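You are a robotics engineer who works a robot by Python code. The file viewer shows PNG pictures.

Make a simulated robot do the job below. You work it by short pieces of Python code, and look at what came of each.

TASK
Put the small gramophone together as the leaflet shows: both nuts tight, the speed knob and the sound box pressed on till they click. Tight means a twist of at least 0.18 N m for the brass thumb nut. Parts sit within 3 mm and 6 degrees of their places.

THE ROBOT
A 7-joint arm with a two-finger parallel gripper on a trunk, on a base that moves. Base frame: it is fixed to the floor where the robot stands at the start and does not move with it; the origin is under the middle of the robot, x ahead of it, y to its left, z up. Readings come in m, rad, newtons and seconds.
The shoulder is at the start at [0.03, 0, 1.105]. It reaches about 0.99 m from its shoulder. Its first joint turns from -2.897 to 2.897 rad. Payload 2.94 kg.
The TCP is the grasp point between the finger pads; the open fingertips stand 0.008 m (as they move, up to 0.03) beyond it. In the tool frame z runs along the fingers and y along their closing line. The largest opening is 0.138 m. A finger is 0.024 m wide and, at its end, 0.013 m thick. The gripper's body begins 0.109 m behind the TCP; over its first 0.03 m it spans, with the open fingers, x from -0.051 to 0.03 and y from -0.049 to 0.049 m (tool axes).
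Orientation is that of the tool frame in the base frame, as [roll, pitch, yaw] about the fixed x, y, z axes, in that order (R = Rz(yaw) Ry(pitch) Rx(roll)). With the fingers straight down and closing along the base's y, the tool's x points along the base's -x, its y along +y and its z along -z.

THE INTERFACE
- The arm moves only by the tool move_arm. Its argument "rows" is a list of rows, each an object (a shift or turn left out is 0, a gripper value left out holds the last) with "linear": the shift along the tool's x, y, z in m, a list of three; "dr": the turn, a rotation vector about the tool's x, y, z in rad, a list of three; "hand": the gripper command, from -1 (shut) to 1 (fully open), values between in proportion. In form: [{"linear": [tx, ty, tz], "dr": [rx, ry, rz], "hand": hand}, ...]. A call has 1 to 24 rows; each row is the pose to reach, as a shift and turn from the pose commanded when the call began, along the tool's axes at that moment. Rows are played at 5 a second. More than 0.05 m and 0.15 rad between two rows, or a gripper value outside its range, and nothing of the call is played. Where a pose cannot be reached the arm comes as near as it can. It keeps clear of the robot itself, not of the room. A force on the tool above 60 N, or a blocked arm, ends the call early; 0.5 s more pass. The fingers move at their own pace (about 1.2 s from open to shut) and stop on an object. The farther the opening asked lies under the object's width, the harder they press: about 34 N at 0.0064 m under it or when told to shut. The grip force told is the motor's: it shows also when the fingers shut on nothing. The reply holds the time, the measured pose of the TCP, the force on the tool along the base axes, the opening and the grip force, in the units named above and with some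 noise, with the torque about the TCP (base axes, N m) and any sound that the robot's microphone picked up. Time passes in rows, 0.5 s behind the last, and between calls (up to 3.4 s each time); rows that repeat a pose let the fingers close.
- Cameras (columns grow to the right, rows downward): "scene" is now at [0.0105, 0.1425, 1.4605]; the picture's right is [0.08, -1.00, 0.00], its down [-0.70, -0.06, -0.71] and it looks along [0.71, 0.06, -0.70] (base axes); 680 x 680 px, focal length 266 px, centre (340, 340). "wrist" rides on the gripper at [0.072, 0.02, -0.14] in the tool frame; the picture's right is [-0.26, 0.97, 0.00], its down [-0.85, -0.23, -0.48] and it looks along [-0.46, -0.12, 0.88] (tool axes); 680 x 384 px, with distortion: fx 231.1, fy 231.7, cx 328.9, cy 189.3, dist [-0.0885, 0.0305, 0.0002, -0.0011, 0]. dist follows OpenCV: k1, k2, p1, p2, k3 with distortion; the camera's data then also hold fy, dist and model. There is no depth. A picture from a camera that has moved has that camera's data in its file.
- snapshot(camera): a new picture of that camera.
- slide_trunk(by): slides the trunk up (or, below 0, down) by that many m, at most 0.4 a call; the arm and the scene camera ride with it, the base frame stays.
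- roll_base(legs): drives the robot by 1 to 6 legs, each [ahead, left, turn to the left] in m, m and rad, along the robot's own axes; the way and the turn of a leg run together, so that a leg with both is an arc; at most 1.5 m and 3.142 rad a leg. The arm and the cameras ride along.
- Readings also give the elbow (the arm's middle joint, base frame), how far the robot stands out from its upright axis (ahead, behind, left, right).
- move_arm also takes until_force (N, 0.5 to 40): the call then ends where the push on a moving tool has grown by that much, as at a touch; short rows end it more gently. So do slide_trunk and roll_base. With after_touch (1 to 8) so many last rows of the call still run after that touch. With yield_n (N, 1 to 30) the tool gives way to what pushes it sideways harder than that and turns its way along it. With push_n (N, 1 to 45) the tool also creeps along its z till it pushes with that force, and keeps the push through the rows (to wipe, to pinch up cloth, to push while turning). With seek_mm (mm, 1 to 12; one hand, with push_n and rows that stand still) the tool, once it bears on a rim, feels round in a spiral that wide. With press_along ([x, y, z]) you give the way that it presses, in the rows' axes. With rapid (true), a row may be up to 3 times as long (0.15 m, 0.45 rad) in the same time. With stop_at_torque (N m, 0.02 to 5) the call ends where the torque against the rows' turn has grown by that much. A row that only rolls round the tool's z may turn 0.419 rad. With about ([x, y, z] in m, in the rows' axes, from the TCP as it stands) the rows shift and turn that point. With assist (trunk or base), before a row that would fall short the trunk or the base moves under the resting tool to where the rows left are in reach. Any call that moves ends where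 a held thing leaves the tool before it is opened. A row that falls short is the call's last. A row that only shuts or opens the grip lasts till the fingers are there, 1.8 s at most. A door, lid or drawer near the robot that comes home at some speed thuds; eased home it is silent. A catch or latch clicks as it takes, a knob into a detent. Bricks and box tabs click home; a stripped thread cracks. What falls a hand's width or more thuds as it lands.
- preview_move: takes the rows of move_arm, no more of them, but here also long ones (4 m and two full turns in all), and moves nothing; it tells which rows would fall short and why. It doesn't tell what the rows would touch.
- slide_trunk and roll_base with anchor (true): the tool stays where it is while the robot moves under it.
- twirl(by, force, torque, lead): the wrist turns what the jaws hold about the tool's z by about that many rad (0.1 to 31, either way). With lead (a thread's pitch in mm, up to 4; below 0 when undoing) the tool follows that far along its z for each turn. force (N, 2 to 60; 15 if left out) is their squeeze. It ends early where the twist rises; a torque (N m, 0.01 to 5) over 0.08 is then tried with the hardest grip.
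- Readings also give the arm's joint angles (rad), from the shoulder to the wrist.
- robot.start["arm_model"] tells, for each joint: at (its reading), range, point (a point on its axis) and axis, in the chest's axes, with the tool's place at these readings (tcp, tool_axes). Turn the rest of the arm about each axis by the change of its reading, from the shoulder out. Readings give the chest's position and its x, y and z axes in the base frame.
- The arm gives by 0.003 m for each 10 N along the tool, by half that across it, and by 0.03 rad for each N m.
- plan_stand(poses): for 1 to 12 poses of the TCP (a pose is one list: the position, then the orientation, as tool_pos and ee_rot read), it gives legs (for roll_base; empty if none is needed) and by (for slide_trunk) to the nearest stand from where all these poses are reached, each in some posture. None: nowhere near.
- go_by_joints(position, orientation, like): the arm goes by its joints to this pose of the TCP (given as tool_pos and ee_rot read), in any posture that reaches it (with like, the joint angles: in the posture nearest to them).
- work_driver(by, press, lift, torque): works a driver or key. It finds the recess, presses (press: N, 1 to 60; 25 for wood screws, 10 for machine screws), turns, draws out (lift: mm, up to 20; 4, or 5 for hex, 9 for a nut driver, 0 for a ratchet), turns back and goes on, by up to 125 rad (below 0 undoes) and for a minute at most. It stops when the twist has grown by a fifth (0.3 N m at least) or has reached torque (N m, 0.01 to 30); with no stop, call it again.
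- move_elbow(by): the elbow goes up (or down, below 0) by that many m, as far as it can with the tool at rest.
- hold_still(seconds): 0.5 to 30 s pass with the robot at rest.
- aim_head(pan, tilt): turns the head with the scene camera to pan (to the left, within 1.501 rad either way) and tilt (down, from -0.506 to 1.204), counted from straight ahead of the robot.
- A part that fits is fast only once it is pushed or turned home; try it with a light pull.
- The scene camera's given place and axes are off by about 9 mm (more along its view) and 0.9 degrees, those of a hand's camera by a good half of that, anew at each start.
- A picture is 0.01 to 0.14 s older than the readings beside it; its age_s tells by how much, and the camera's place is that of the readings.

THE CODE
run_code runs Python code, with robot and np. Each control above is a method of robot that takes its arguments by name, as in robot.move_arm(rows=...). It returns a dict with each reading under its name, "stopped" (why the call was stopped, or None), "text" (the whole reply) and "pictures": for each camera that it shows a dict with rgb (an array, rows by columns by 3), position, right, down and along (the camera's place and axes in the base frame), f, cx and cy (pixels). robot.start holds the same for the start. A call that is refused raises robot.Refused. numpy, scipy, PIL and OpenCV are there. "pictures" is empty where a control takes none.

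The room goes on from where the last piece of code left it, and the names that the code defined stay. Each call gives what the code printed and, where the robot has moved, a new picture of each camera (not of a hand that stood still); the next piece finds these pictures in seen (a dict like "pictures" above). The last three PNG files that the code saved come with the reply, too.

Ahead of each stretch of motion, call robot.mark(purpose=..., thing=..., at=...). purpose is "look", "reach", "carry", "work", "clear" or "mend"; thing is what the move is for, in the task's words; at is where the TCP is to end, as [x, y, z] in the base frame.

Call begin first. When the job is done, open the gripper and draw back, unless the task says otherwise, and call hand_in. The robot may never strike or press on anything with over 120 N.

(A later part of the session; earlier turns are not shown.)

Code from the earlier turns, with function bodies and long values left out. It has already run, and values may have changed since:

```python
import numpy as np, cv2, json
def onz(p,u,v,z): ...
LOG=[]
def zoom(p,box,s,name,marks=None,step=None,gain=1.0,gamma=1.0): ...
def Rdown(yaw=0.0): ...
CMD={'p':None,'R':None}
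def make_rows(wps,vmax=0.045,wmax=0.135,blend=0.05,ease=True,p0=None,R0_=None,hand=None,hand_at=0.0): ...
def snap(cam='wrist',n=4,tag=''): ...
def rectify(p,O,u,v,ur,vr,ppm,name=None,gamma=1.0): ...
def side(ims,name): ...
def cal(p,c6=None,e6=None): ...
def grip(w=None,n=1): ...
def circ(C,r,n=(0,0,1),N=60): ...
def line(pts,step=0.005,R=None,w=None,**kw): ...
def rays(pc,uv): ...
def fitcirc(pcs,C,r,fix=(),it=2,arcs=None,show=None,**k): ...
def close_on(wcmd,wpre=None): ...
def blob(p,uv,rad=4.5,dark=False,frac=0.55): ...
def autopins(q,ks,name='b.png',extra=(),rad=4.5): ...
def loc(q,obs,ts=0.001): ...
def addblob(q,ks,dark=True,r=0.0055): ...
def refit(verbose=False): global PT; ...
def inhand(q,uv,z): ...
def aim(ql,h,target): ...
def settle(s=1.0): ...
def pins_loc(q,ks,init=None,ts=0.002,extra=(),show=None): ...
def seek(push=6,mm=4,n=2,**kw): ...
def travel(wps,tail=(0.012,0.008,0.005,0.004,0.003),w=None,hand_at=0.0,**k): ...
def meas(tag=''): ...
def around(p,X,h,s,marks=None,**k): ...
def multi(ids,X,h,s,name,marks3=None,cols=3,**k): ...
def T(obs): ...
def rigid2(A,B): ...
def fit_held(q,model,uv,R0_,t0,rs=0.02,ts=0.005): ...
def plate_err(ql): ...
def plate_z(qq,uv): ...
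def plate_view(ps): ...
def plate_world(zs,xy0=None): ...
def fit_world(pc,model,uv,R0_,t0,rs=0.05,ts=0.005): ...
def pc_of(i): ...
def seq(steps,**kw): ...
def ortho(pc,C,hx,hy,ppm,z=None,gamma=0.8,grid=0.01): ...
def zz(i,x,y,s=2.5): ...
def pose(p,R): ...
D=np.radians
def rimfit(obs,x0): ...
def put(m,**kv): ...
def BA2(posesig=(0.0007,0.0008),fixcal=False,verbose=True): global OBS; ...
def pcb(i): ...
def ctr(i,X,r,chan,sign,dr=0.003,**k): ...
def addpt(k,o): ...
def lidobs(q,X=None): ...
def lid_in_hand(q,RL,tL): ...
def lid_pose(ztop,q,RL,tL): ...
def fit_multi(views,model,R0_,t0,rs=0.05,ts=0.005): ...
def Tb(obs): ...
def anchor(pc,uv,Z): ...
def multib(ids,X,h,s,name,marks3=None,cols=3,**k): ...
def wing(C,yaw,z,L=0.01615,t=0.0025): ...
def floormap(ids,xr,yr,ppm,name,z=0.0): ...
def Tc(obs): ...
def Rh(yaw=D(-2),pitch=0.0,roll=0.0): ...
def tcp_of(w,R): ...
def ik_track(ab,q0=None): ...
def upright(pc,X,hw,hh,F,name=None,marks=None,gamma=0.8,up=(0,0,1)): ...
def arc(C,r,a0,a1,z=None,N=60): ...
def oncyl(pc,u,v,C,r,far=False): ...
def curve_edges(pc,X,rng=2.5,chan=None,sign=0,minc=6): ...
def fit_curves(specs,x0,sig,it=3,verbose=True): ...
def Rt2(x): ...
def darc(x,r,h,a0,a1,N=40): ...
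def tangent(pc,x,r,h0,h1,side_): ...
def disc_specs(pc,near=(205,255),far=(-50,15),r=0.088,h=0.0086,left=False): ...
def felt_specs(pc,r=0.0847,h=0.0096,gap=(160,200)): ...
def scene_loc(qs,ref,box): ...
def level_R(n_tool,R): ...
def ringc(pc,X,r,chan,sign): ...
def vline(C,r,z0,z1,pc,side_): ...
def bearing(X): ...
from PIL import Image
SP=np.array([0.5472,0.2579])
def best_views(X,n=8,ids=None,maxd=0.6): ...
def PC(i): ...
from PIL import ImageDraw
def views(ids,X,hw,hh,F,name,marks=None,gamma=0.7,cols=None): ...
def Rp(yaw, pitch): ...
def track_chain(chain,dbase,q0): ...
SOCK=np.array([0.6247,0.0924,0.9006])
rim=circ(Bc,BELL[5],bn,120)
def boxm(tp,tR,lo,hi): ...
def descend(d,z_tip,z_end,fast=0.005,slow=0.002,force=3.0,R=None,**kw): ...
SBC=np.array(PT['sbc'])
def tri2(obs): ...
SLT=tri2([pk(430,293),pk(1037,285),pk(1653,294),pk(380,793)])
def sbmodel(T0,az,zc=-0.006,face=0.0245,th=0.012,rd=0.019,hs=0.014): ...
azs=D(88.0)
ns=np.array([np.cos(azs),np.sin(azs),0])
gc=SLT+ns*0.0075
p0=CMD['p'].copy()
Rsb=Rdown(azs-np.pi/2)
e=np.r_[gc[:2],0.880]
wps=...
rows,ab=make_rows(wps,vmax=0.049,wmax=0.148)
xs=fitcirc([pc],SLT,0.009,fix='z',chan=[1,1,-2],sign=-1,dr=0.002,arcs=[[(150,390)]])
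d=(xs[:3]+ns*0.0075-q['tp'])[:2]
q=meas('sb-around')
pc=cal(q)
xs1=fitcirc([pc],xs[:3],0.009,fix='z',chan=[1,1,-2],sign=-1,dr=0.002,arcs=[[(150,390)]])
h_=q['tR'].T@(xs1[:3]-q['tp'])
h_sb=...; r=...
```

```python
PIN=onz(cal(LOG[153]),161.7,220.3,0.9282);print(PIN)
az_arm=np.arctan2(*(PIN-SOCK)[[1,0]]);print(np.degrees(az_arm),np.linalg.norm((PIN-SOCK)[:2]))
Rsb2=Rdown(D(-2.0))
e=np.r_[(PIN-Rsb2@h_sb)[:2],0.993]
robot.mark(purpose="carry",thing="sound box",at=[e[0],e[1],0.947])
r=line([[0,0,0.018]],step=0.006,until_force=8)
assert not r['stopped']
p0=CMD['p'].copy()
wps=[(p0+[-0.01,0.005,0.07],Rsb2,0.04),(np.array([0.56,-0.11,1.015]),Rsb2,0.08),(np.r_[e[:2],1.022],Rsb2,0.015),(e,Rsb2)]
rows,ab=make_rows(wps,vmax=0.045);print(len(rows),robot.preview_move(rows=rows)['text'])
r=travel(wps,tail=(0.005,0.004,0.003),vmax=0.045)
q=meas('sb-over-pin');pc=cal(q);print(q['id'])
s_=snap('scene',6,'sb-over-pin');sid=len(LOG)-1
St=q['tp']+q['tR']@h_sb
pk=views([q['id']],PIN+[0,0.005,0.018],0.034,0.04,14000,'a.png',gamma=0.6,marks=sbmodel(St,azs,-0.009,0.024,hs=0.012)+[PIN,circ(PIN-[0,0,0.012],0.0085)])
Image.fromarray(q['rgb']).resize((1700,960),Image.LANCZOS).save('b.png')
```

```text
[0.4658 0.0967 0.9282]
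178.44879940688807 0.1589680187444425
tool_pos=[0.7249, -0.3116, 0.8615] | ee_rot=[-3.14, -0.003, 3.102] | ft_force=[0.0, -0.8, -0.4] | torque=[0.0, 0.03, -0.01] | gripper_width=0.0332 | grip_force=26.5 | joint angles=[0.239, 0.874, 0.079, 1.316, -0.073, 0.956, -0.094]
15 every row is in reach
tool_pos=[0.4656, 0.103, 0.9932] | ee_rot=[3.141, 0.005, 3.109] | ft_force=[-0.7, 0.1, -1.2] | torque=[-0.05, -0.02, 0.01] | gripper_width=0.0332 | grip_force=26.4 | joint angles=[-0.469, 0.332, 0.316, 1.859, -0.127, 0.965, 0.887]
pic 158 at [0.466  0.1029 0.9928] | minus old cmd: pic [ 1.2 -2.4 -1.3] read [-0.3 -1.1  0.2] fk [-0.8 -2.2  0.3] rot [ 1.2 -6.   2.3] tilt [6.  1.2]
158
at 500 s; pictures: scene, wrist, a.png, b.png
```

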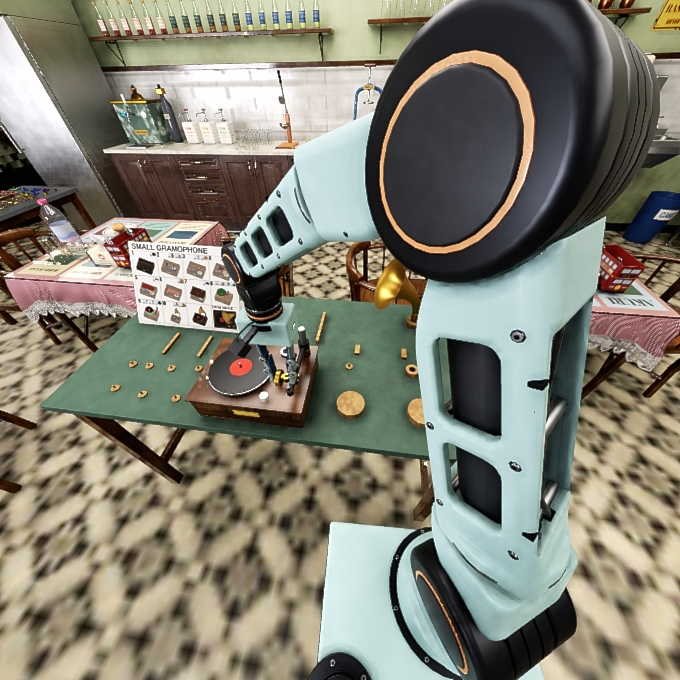

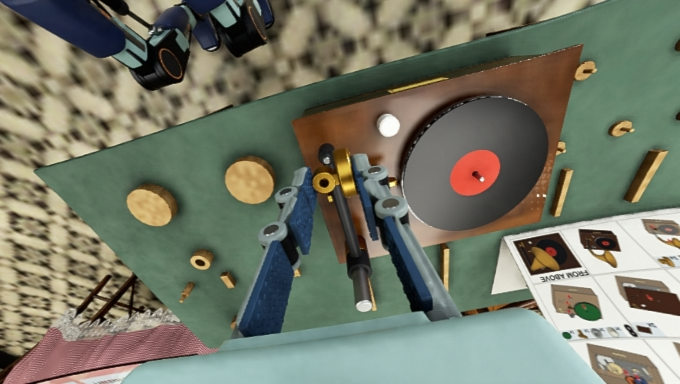

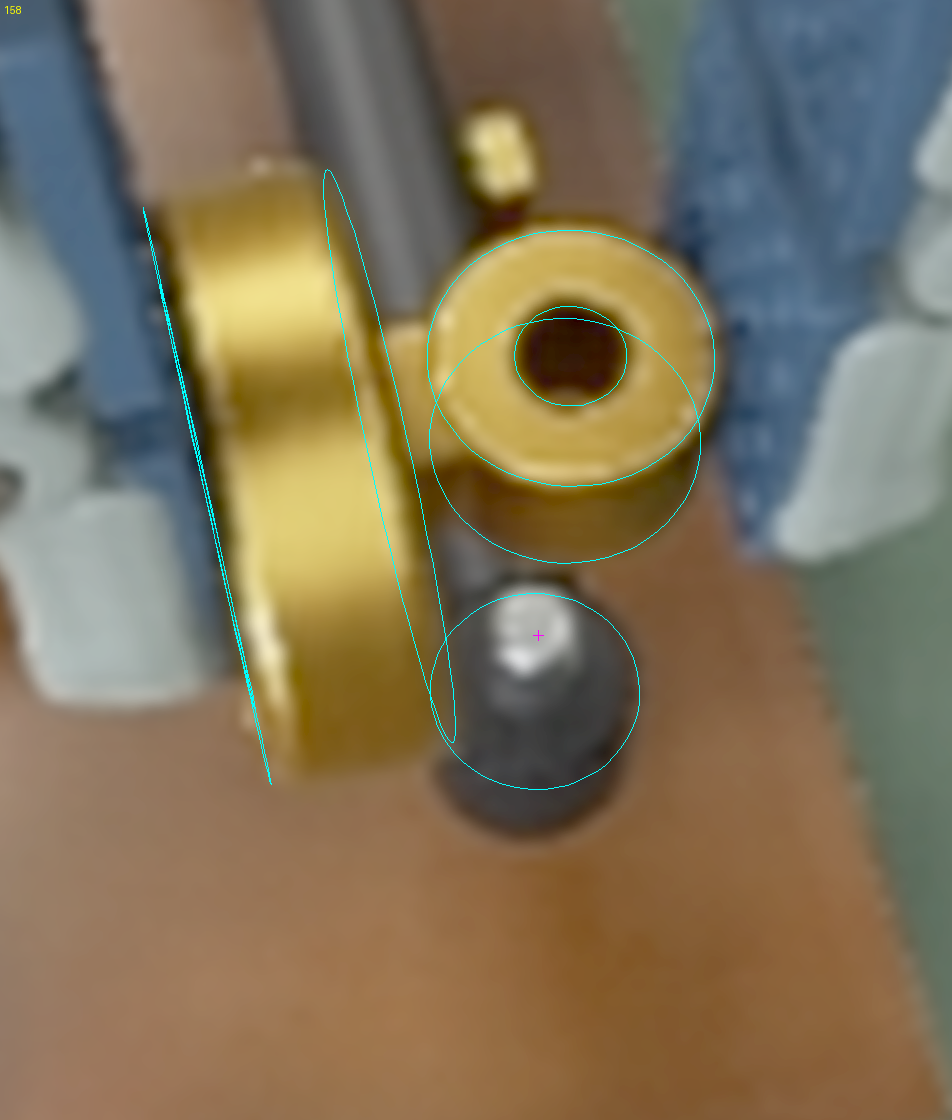

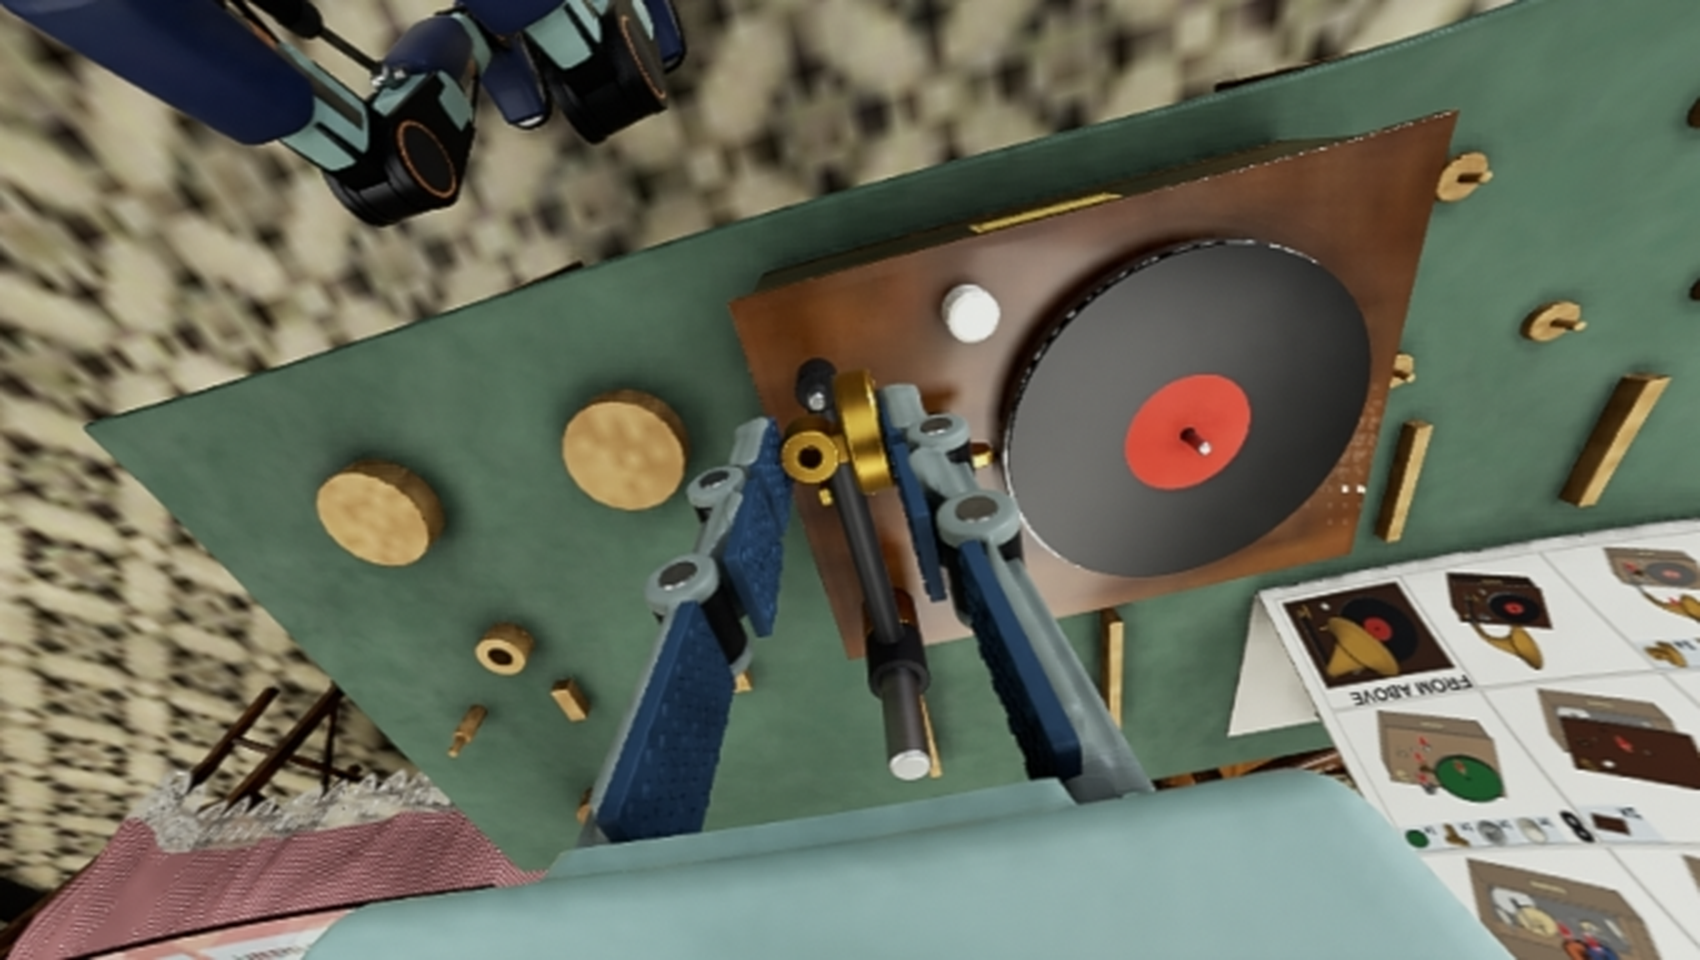

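```python
pinq=onz(pc,*pk(533,627)[1:],0.9282)
xs3=fitcirc([pc],St,0.009,fix='z',chan=[1,1,-2],sign=-1,dr=0.002,arcs=[[(150,390)]])
h_sb2=q['tR'].T@(xs3[:3]-q['tp']);print(h_sb2,pinq)
KN=np.array([0.4645,0.168,0.891])
kq=fitcirc([pc],KN,0.0105,fix='z',chan=[1,1,1],sign=-1,dr=0.003,arcs=[[(-100,100)]])
lq=fitcirc([pc],np.r_[SP,0.8905],0.0305,fix='z',chan=[2,-1,-1],sign=-1,dr=0.003)
hb=h_sb2+[0,0,0.012]
Bq=q['tp']+q['tR']@hb;d=(pinq-Bq)[:2];print(d)
q158=q;pc158=pc
r=descend(d,z_tip=0.9,z_end=0.962,fast=0.008,slow=0.003,force=3)
q=meas('sb-near');pc=cal(q);print(q['id'])
kq2=fitcirc([pc],KN,0.0105,fix='z',chan=[1,1,1],sign=-1,dr=0.003,arcs=[[(-100,100)]])
lq2=fitcirc([pc],np.r_[SP,0.8905],0.0305,fix='z',chan=[2,-1,-1],sign=-1,dr=0.003)
pin2=pinq+np.r_[(kq2-kq)[:2],0];Bq=q['tp']+q['tR']@hb;print('off',(pin2-Bq)*1e3,(lq2-lq)*1e3,(kq2-kq)*1e3)
St=q['tp']+q['tR']@h_sb2
pk=views([q['id']],PIN+[0,0.005,0.005],0.03,0.03,16000,'a.png',gamma=0.55,marks=[circ(St,0.009),circ(Bq,0.009),pin2,circ(pin2-[0,0,0.012],0.0085),circ(pin2-[0,0,0.027],0.0085)])
```

```text
circle [0.466  0.0955 0.9745 0.0092] n [80] mad mm 0.07
[-0.0002 -0.0074  0.0183] [0.4666 0.0969 0.9282]
circle [0.4631 0.1672 0.891  0.011 ] n [67] mad mm 0.11
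circle [0.548  0.258  0.8905 0.0303] n [120] mad mm 0.05
[0.0005 0.0013]
tool_pos=[0.4658, 0.1048, 0.9615] | ee_rot=[3.141, 0.005, 3.109] | ft_force=[-0.5, 0.1, 0.2] | torque=[0.01, 0.0, -0.02] | gripper_width=0.0332 | grip_force=25.7 | joint angles=[-0.454, 0.382, 0.342, 1.89, -0.166, 0.89, 0.922]
pic 160 at [0.4659 0.1043 0.962 ] | minus old cmd: pic [-0.6 -0.1 -0.7] read [-0.7  0.6 -0.5] fk [-1.5 -0.1  1.2] rot [ 1.7 -2.6  4. ] tilt [4.4 2.1]
160
circle [0.463  0.167  0.891  0.0109] n [67] mad mm 0.11
circle [0.548  0.2581 0.8905 0.0303] n [120] mad mm 0.08
off [ 0.5395 -0.3431 -3.4459] [-0.0044  0.0823  0.      0.0665] [-0.0753 -0.2243  0.     -0.1231]
at 501 s; pictures: scene, wrist, a.png
```

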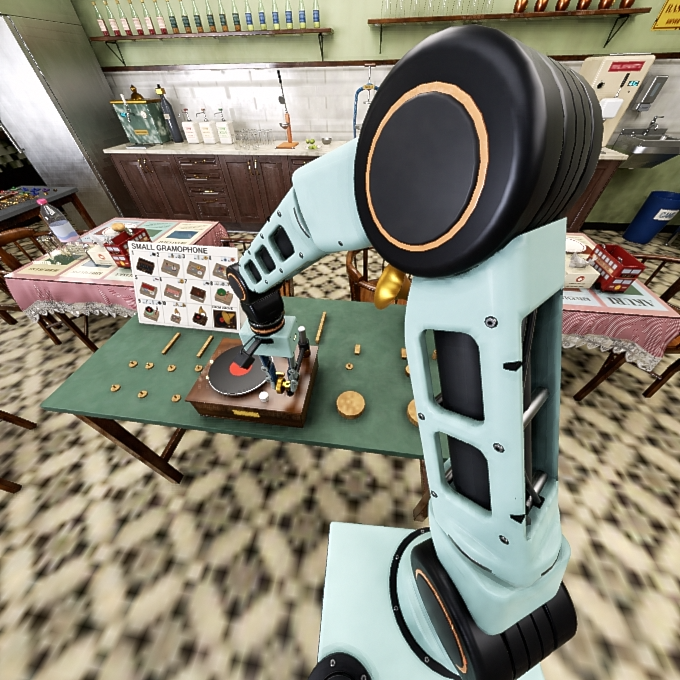

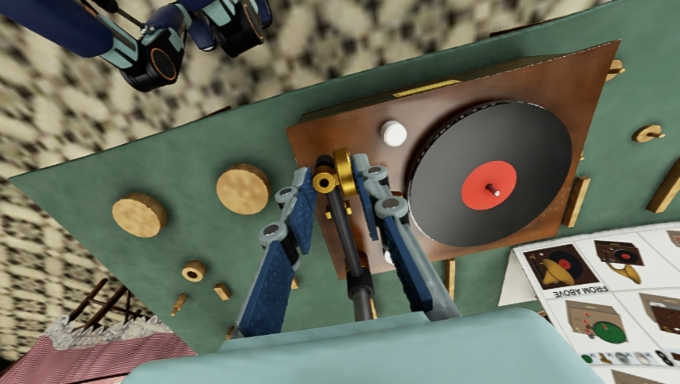

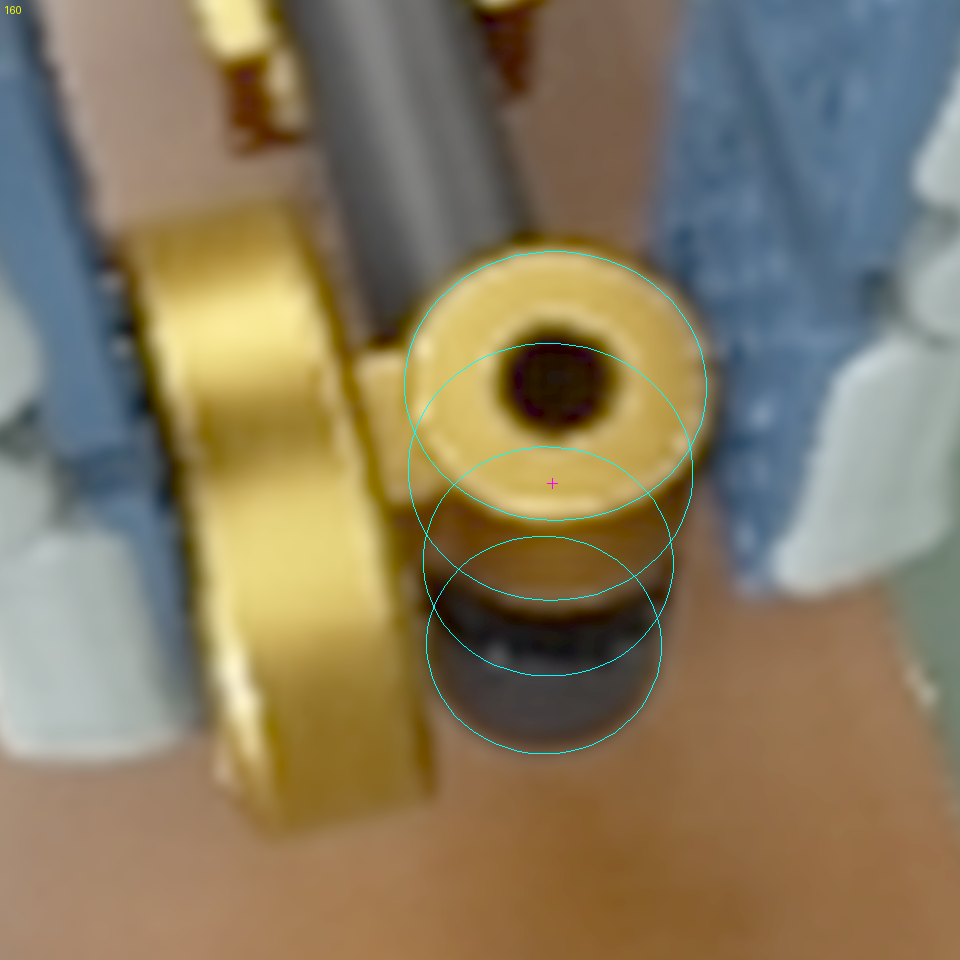

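```python
r=descend([0.0005,-0.0002],z_tip=0.9595,z_end=0.9465,fast=0.0012,slow=0.001,force=2.5)
q=meas('sb-on');pc=cal(q);print(q['id'])
St=q['tp']+q['tR']@h_sb2
pk=views([q['id']],PIN+[0,0.005,0.0],0.03,0.03,16000,'a.png',gamma=0.55,marks=[circ(St,0.009),pin2,circ(pin2-[0,0,0.012],0.0085),circ(pin2-[0,0,0.027],0.0085)])
```

```text
tool_pos=[0.4656, 0.1051, 0.948] | ee_rot=[-3.141, 0.009, 3.111] | ft_force=[0.3, 0.5, 1.9] | torque=[-0.02, -0.1, 0.05] | gripper_width=0.033 | grip_force=26.7 | joint angles=[-0.463, 0.403, 0.335, 1.904, -0.18, 0.855, 0.934]
   >> heard: snap
   >> stopped in row 16: the force on the tool changed by as much as was asked; the commanded pose now lies on the row's line, as far along as the tool got
pic 161 at [0.4658 0.1045 0.9484] | minus old cmd: pic [-0.1  0.4  0. ] read [-0.8  1.  -0. ] fk [-1.6  0.4  1.8] rot [ 0.2 -5.7  1.5] tilt [8.2 1.1]
161
at 505 s; pictures: scene, wrist, a.png
```

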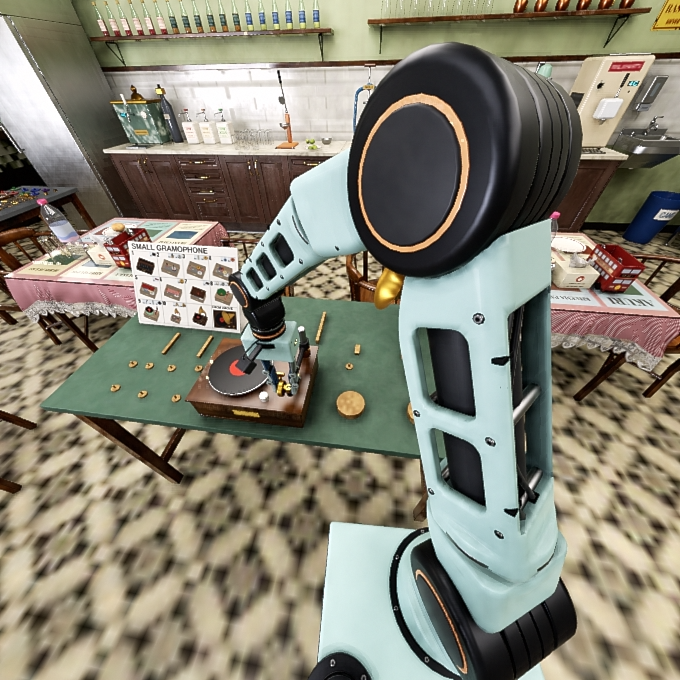

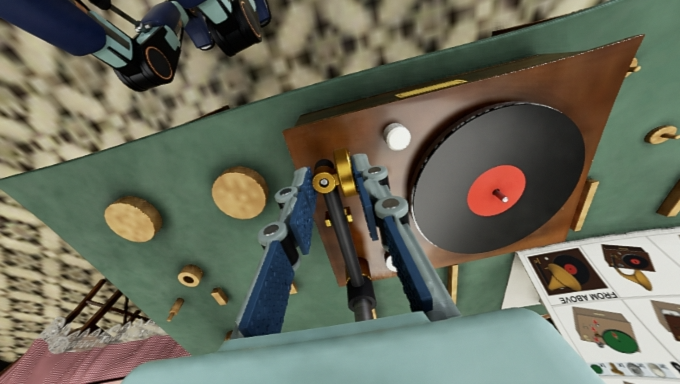

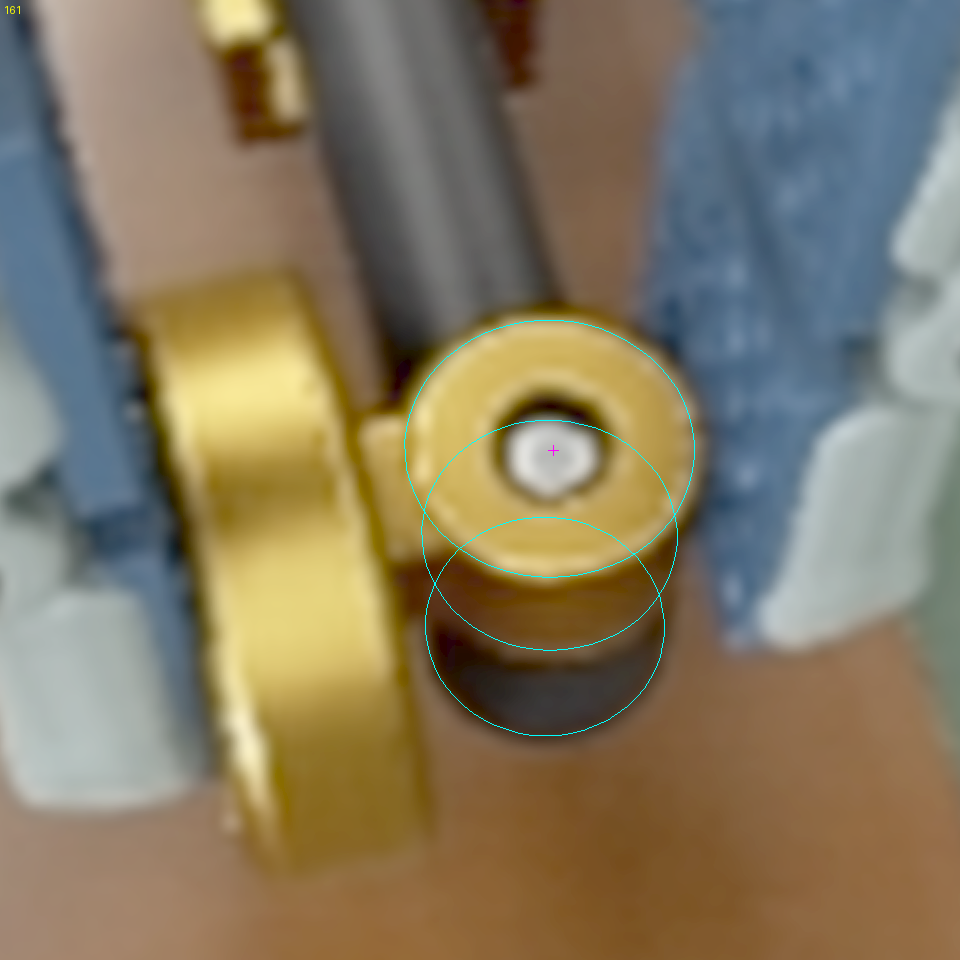

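```python
robot.mark(purpose="work",thing="sound box",at=(CMD['p']+[0,0,0.004]).tolist())
q161=q;p_seat=CMD['p'].copy()
r=line([[0,0,0.0045]],step=0.0015,until_force=6)
q=meas('sb-pull');pc=cal(q);print(q['id'])
ims=[zoom(qq,(300,135,375,235),9,None,gamma=0.55) for qq in (q161,q)]
side(ims,'a.png')
```

```text
tool_pos=[0.4672, 0.1047, 0.9517] | ee_rot=[3.139, 0.002, 3.109] | ft_force=[0.7, 0.7, -1.2] | torque=[0.02, 0.07, -0.01] | gripper_width=0.033 | grip_force=26.3 | joint angles=[-0.457, 0.401, 0.337, 1.895, -0.171, 0.869, 0.925]
pic 162 at [0.4662 0.1046 0.9524] | minus old cmd: pic [ 0.5  0.3 -1.6] read [ 1.4  0.2 -1.2] fk [-0.1 -0.1  0.4] rot [0.7 2.4 1.2] tilt [1.8 1.6]
162
at 506 s; pictures: scene, wrist, a.png
```

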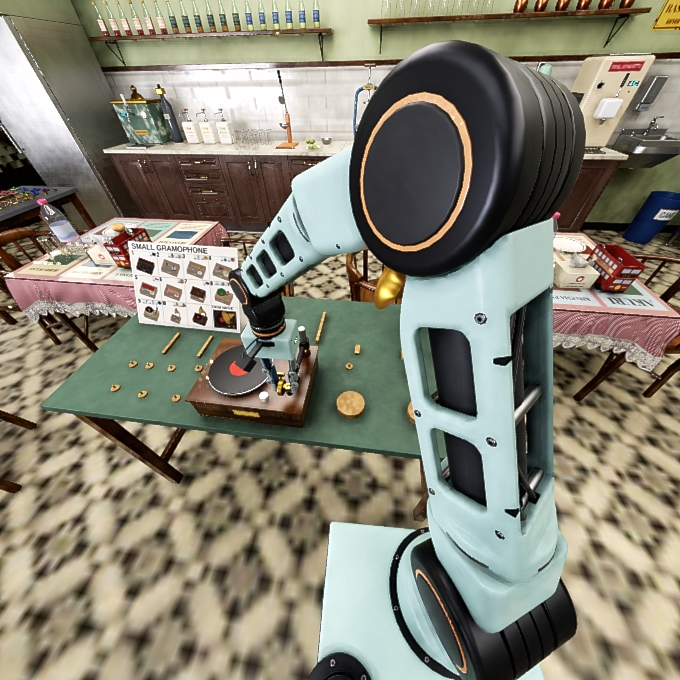

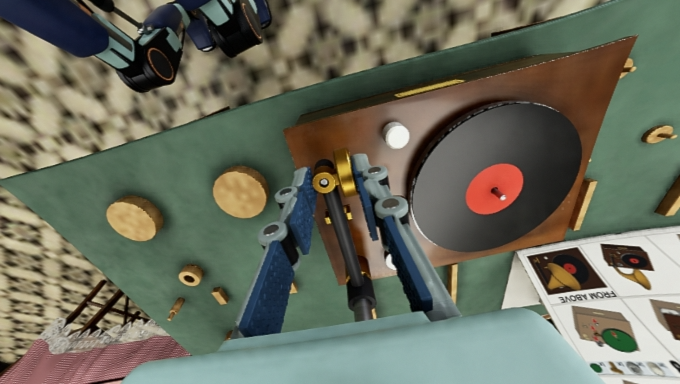

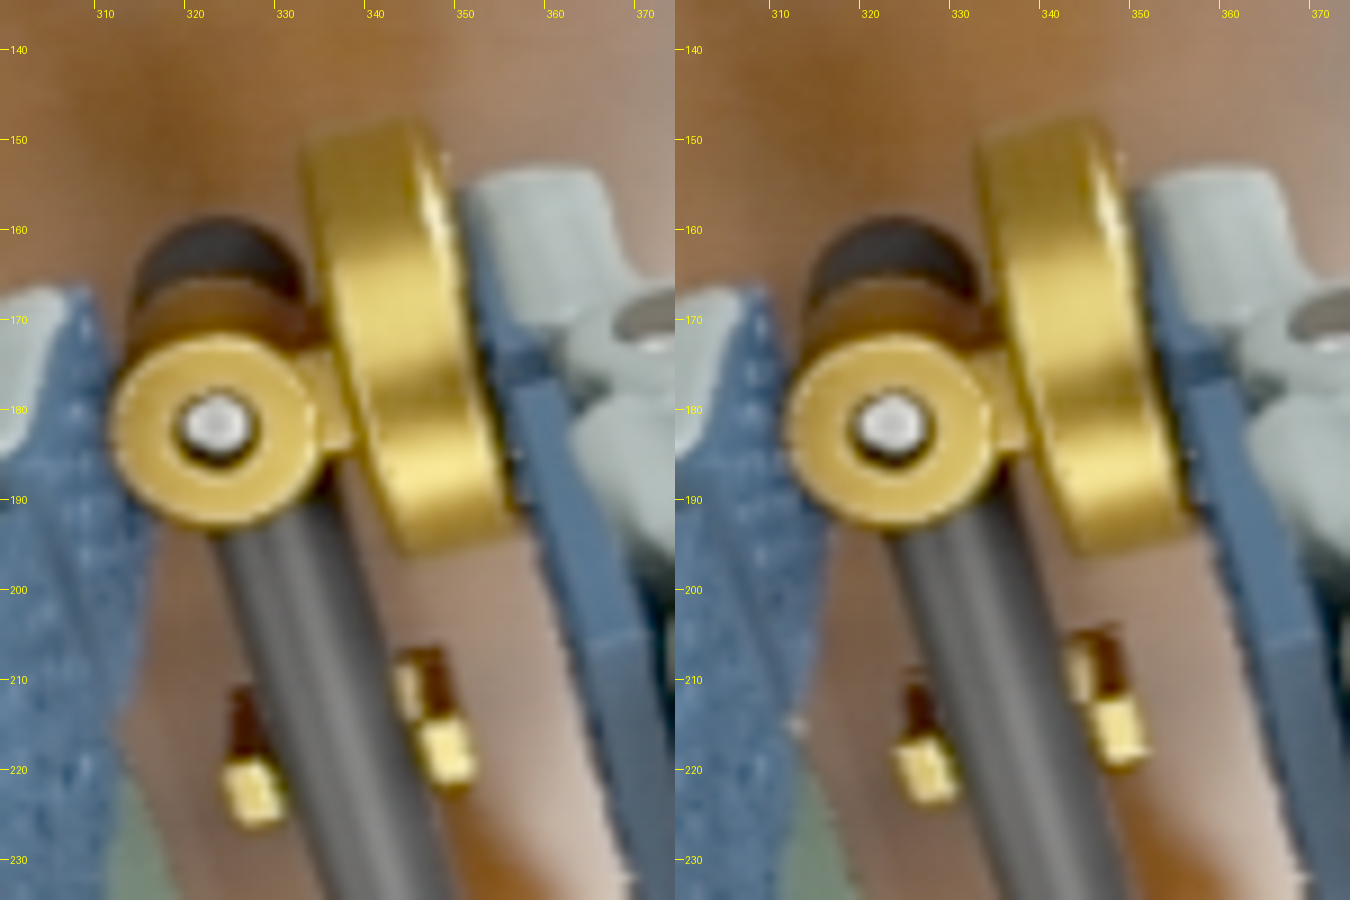

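```python
q162=q
r=line([[0,0,-0.0040]],step=0.001,until_force=2.0)
robot.mark(purpose="clear",thing="sound box",at=[CMD['p'][0],CMD['p'][1],1.0])
r=grip(0.046,1)
q=meas('sb-released');pc=cal(q);print(q['id'])
ims=[zoom(qq,(300,135,395,325),5,None,gamma=0.55) for qq in (q161,q162,q)]
side(ims,'a.png')
```

```text
tool_pos=[0.4655, 0.1038, 0.948] | ee_rot=[3.139, 0.003, 3.111] | ft_force=[-0.3, 0.6, -0.6] | torque=[-0.01, 0.05, 0.04] | gripper_width=0.033 | grip_force=26.6 | joint angles=[-0.457, 0.405, 0.335, 1.901, -0.175, 0.86, 0.925]
tool_pos=[0.4655, 0.1037, 0.948] | ee_rot=[3.139, 0.003, 3.111] | ft_force=[0.3, -0.6, 0.5] | torque=[0.01, 0.02, -0.01] | gripper_width=0.0461 | grip_force=0.0 | joint angles=[-0.459, 0.405, 0.335, 1.901, -0.175, 0.859, 0.925]
   >> mean force: [-0.44, 0.29, -0.03]
pic 163 at [0.4662 0.1042 0.9488] | minus old cmd: pic [ 1.5 -0.1  0.8] read [-0.7 -0.9 -0.4] fk [-0.8 -0.8  1.3] rot [1.1 0.3 2.4] tilt [3.2 2.2]
163
at 508 s; pictures: scene, wrist, a.png
```

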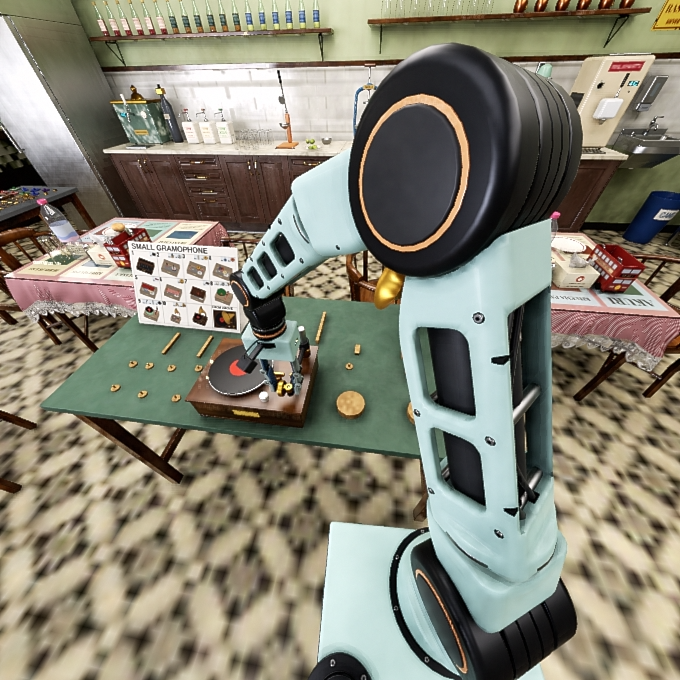

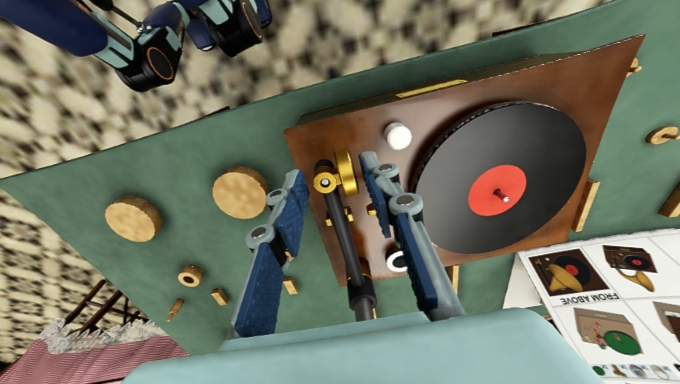

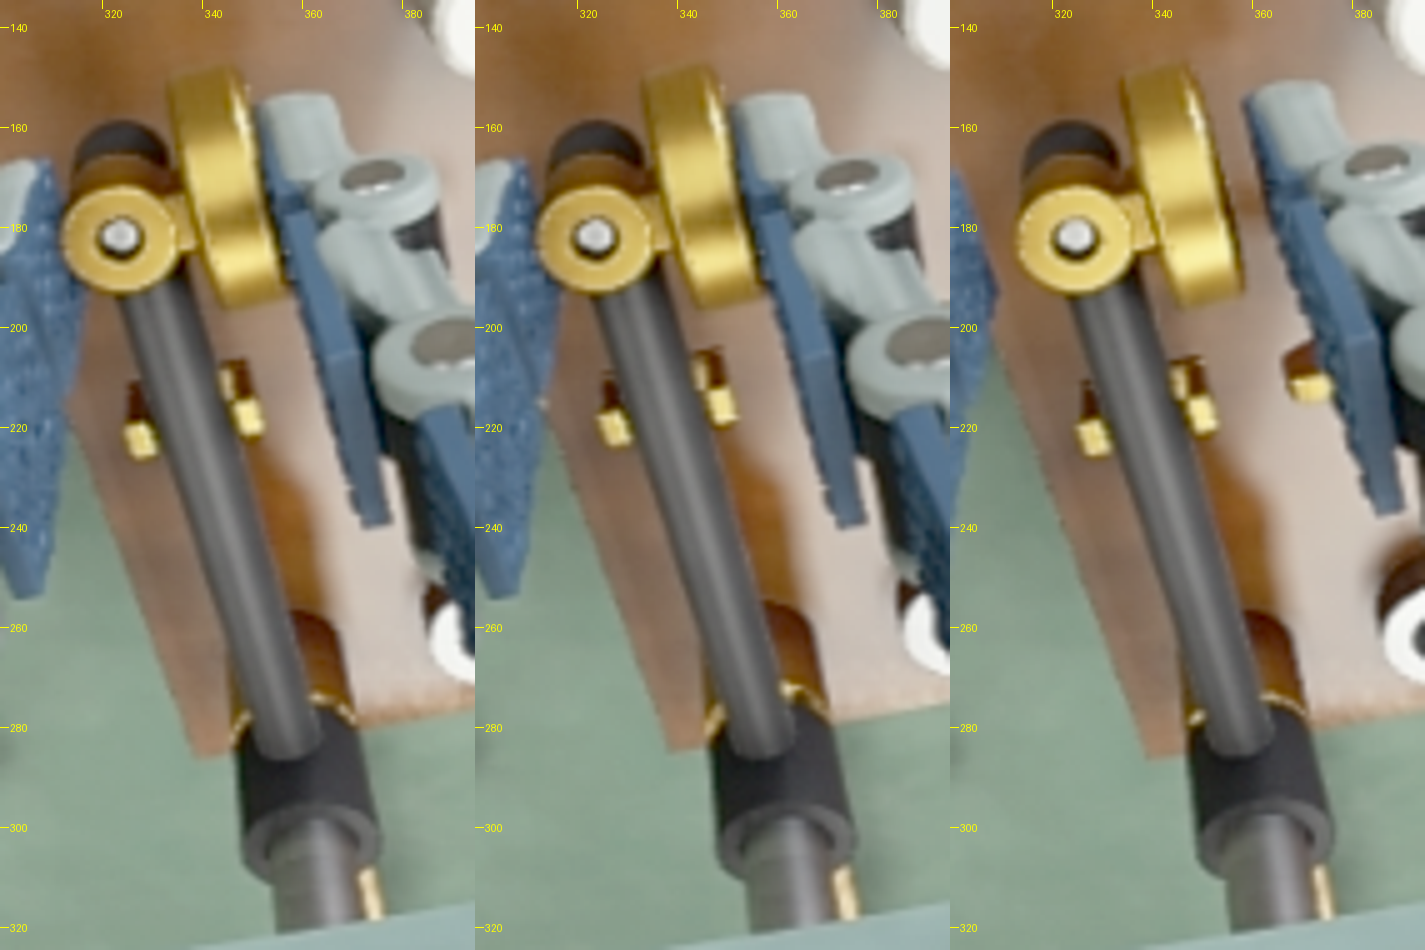

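```python
def tpic(i):
    p=LOG[i];pc_=cal(p);o=dict(pc_);o['position']=p['tR'].T@(pc_['position']-p['tp'])
    for k in('right','down','along'): o[k]=p['tR'].T@pc_[k]
    return o
ims=[]
for i in (141,142,146,132,157):
    im=Image.fromarray(rectify(tpic(i),np.array([0.012,0,0]),np.array([0,1.,0]),np.array([0,0,-1.]),(-0.036,0.036),(-0.036,0.05),5200,gamma=0.6));d=ImageDraw.Draw(im)
    w_=dict(zip((141,142,146,132,157),(0.0438,0.0318,0.032,0.020,0.0332)))[i]
    for sg in (-1,1): d.line([(0.036+sg*w_/2)*5200,0,(0.036+sg*w_/2)*5200,im.size[1]],fill=(255,0,255))
    ims.append(im)
side(ims,'a.png')
ims=[]
for i in (141,142):
    im=Image.fromarray(rectify(tpic(i),np.array([0.012,0,0]),np.array([0,1.,0]),np.array([0,0,-1.]),(-0.036,0.036),(-0.036,0.05),12500,gamma=0.6));d=ImageDraw.Draw(im)
    w_=dict(zip((141,142),(0.0438,0.0318)))[i]
    for sg in (-1,1):
        for y in range(0,im.size[1],30): d.line([(0.036+sg*w_/2)*12500,y,(0.036+sg*w_/2)*12500,y+8],fill=(255,0,255))
    ims.append(im)
side(ims,'b.png')
```

```text
at 508 s; pictures: a.png, b.png
```

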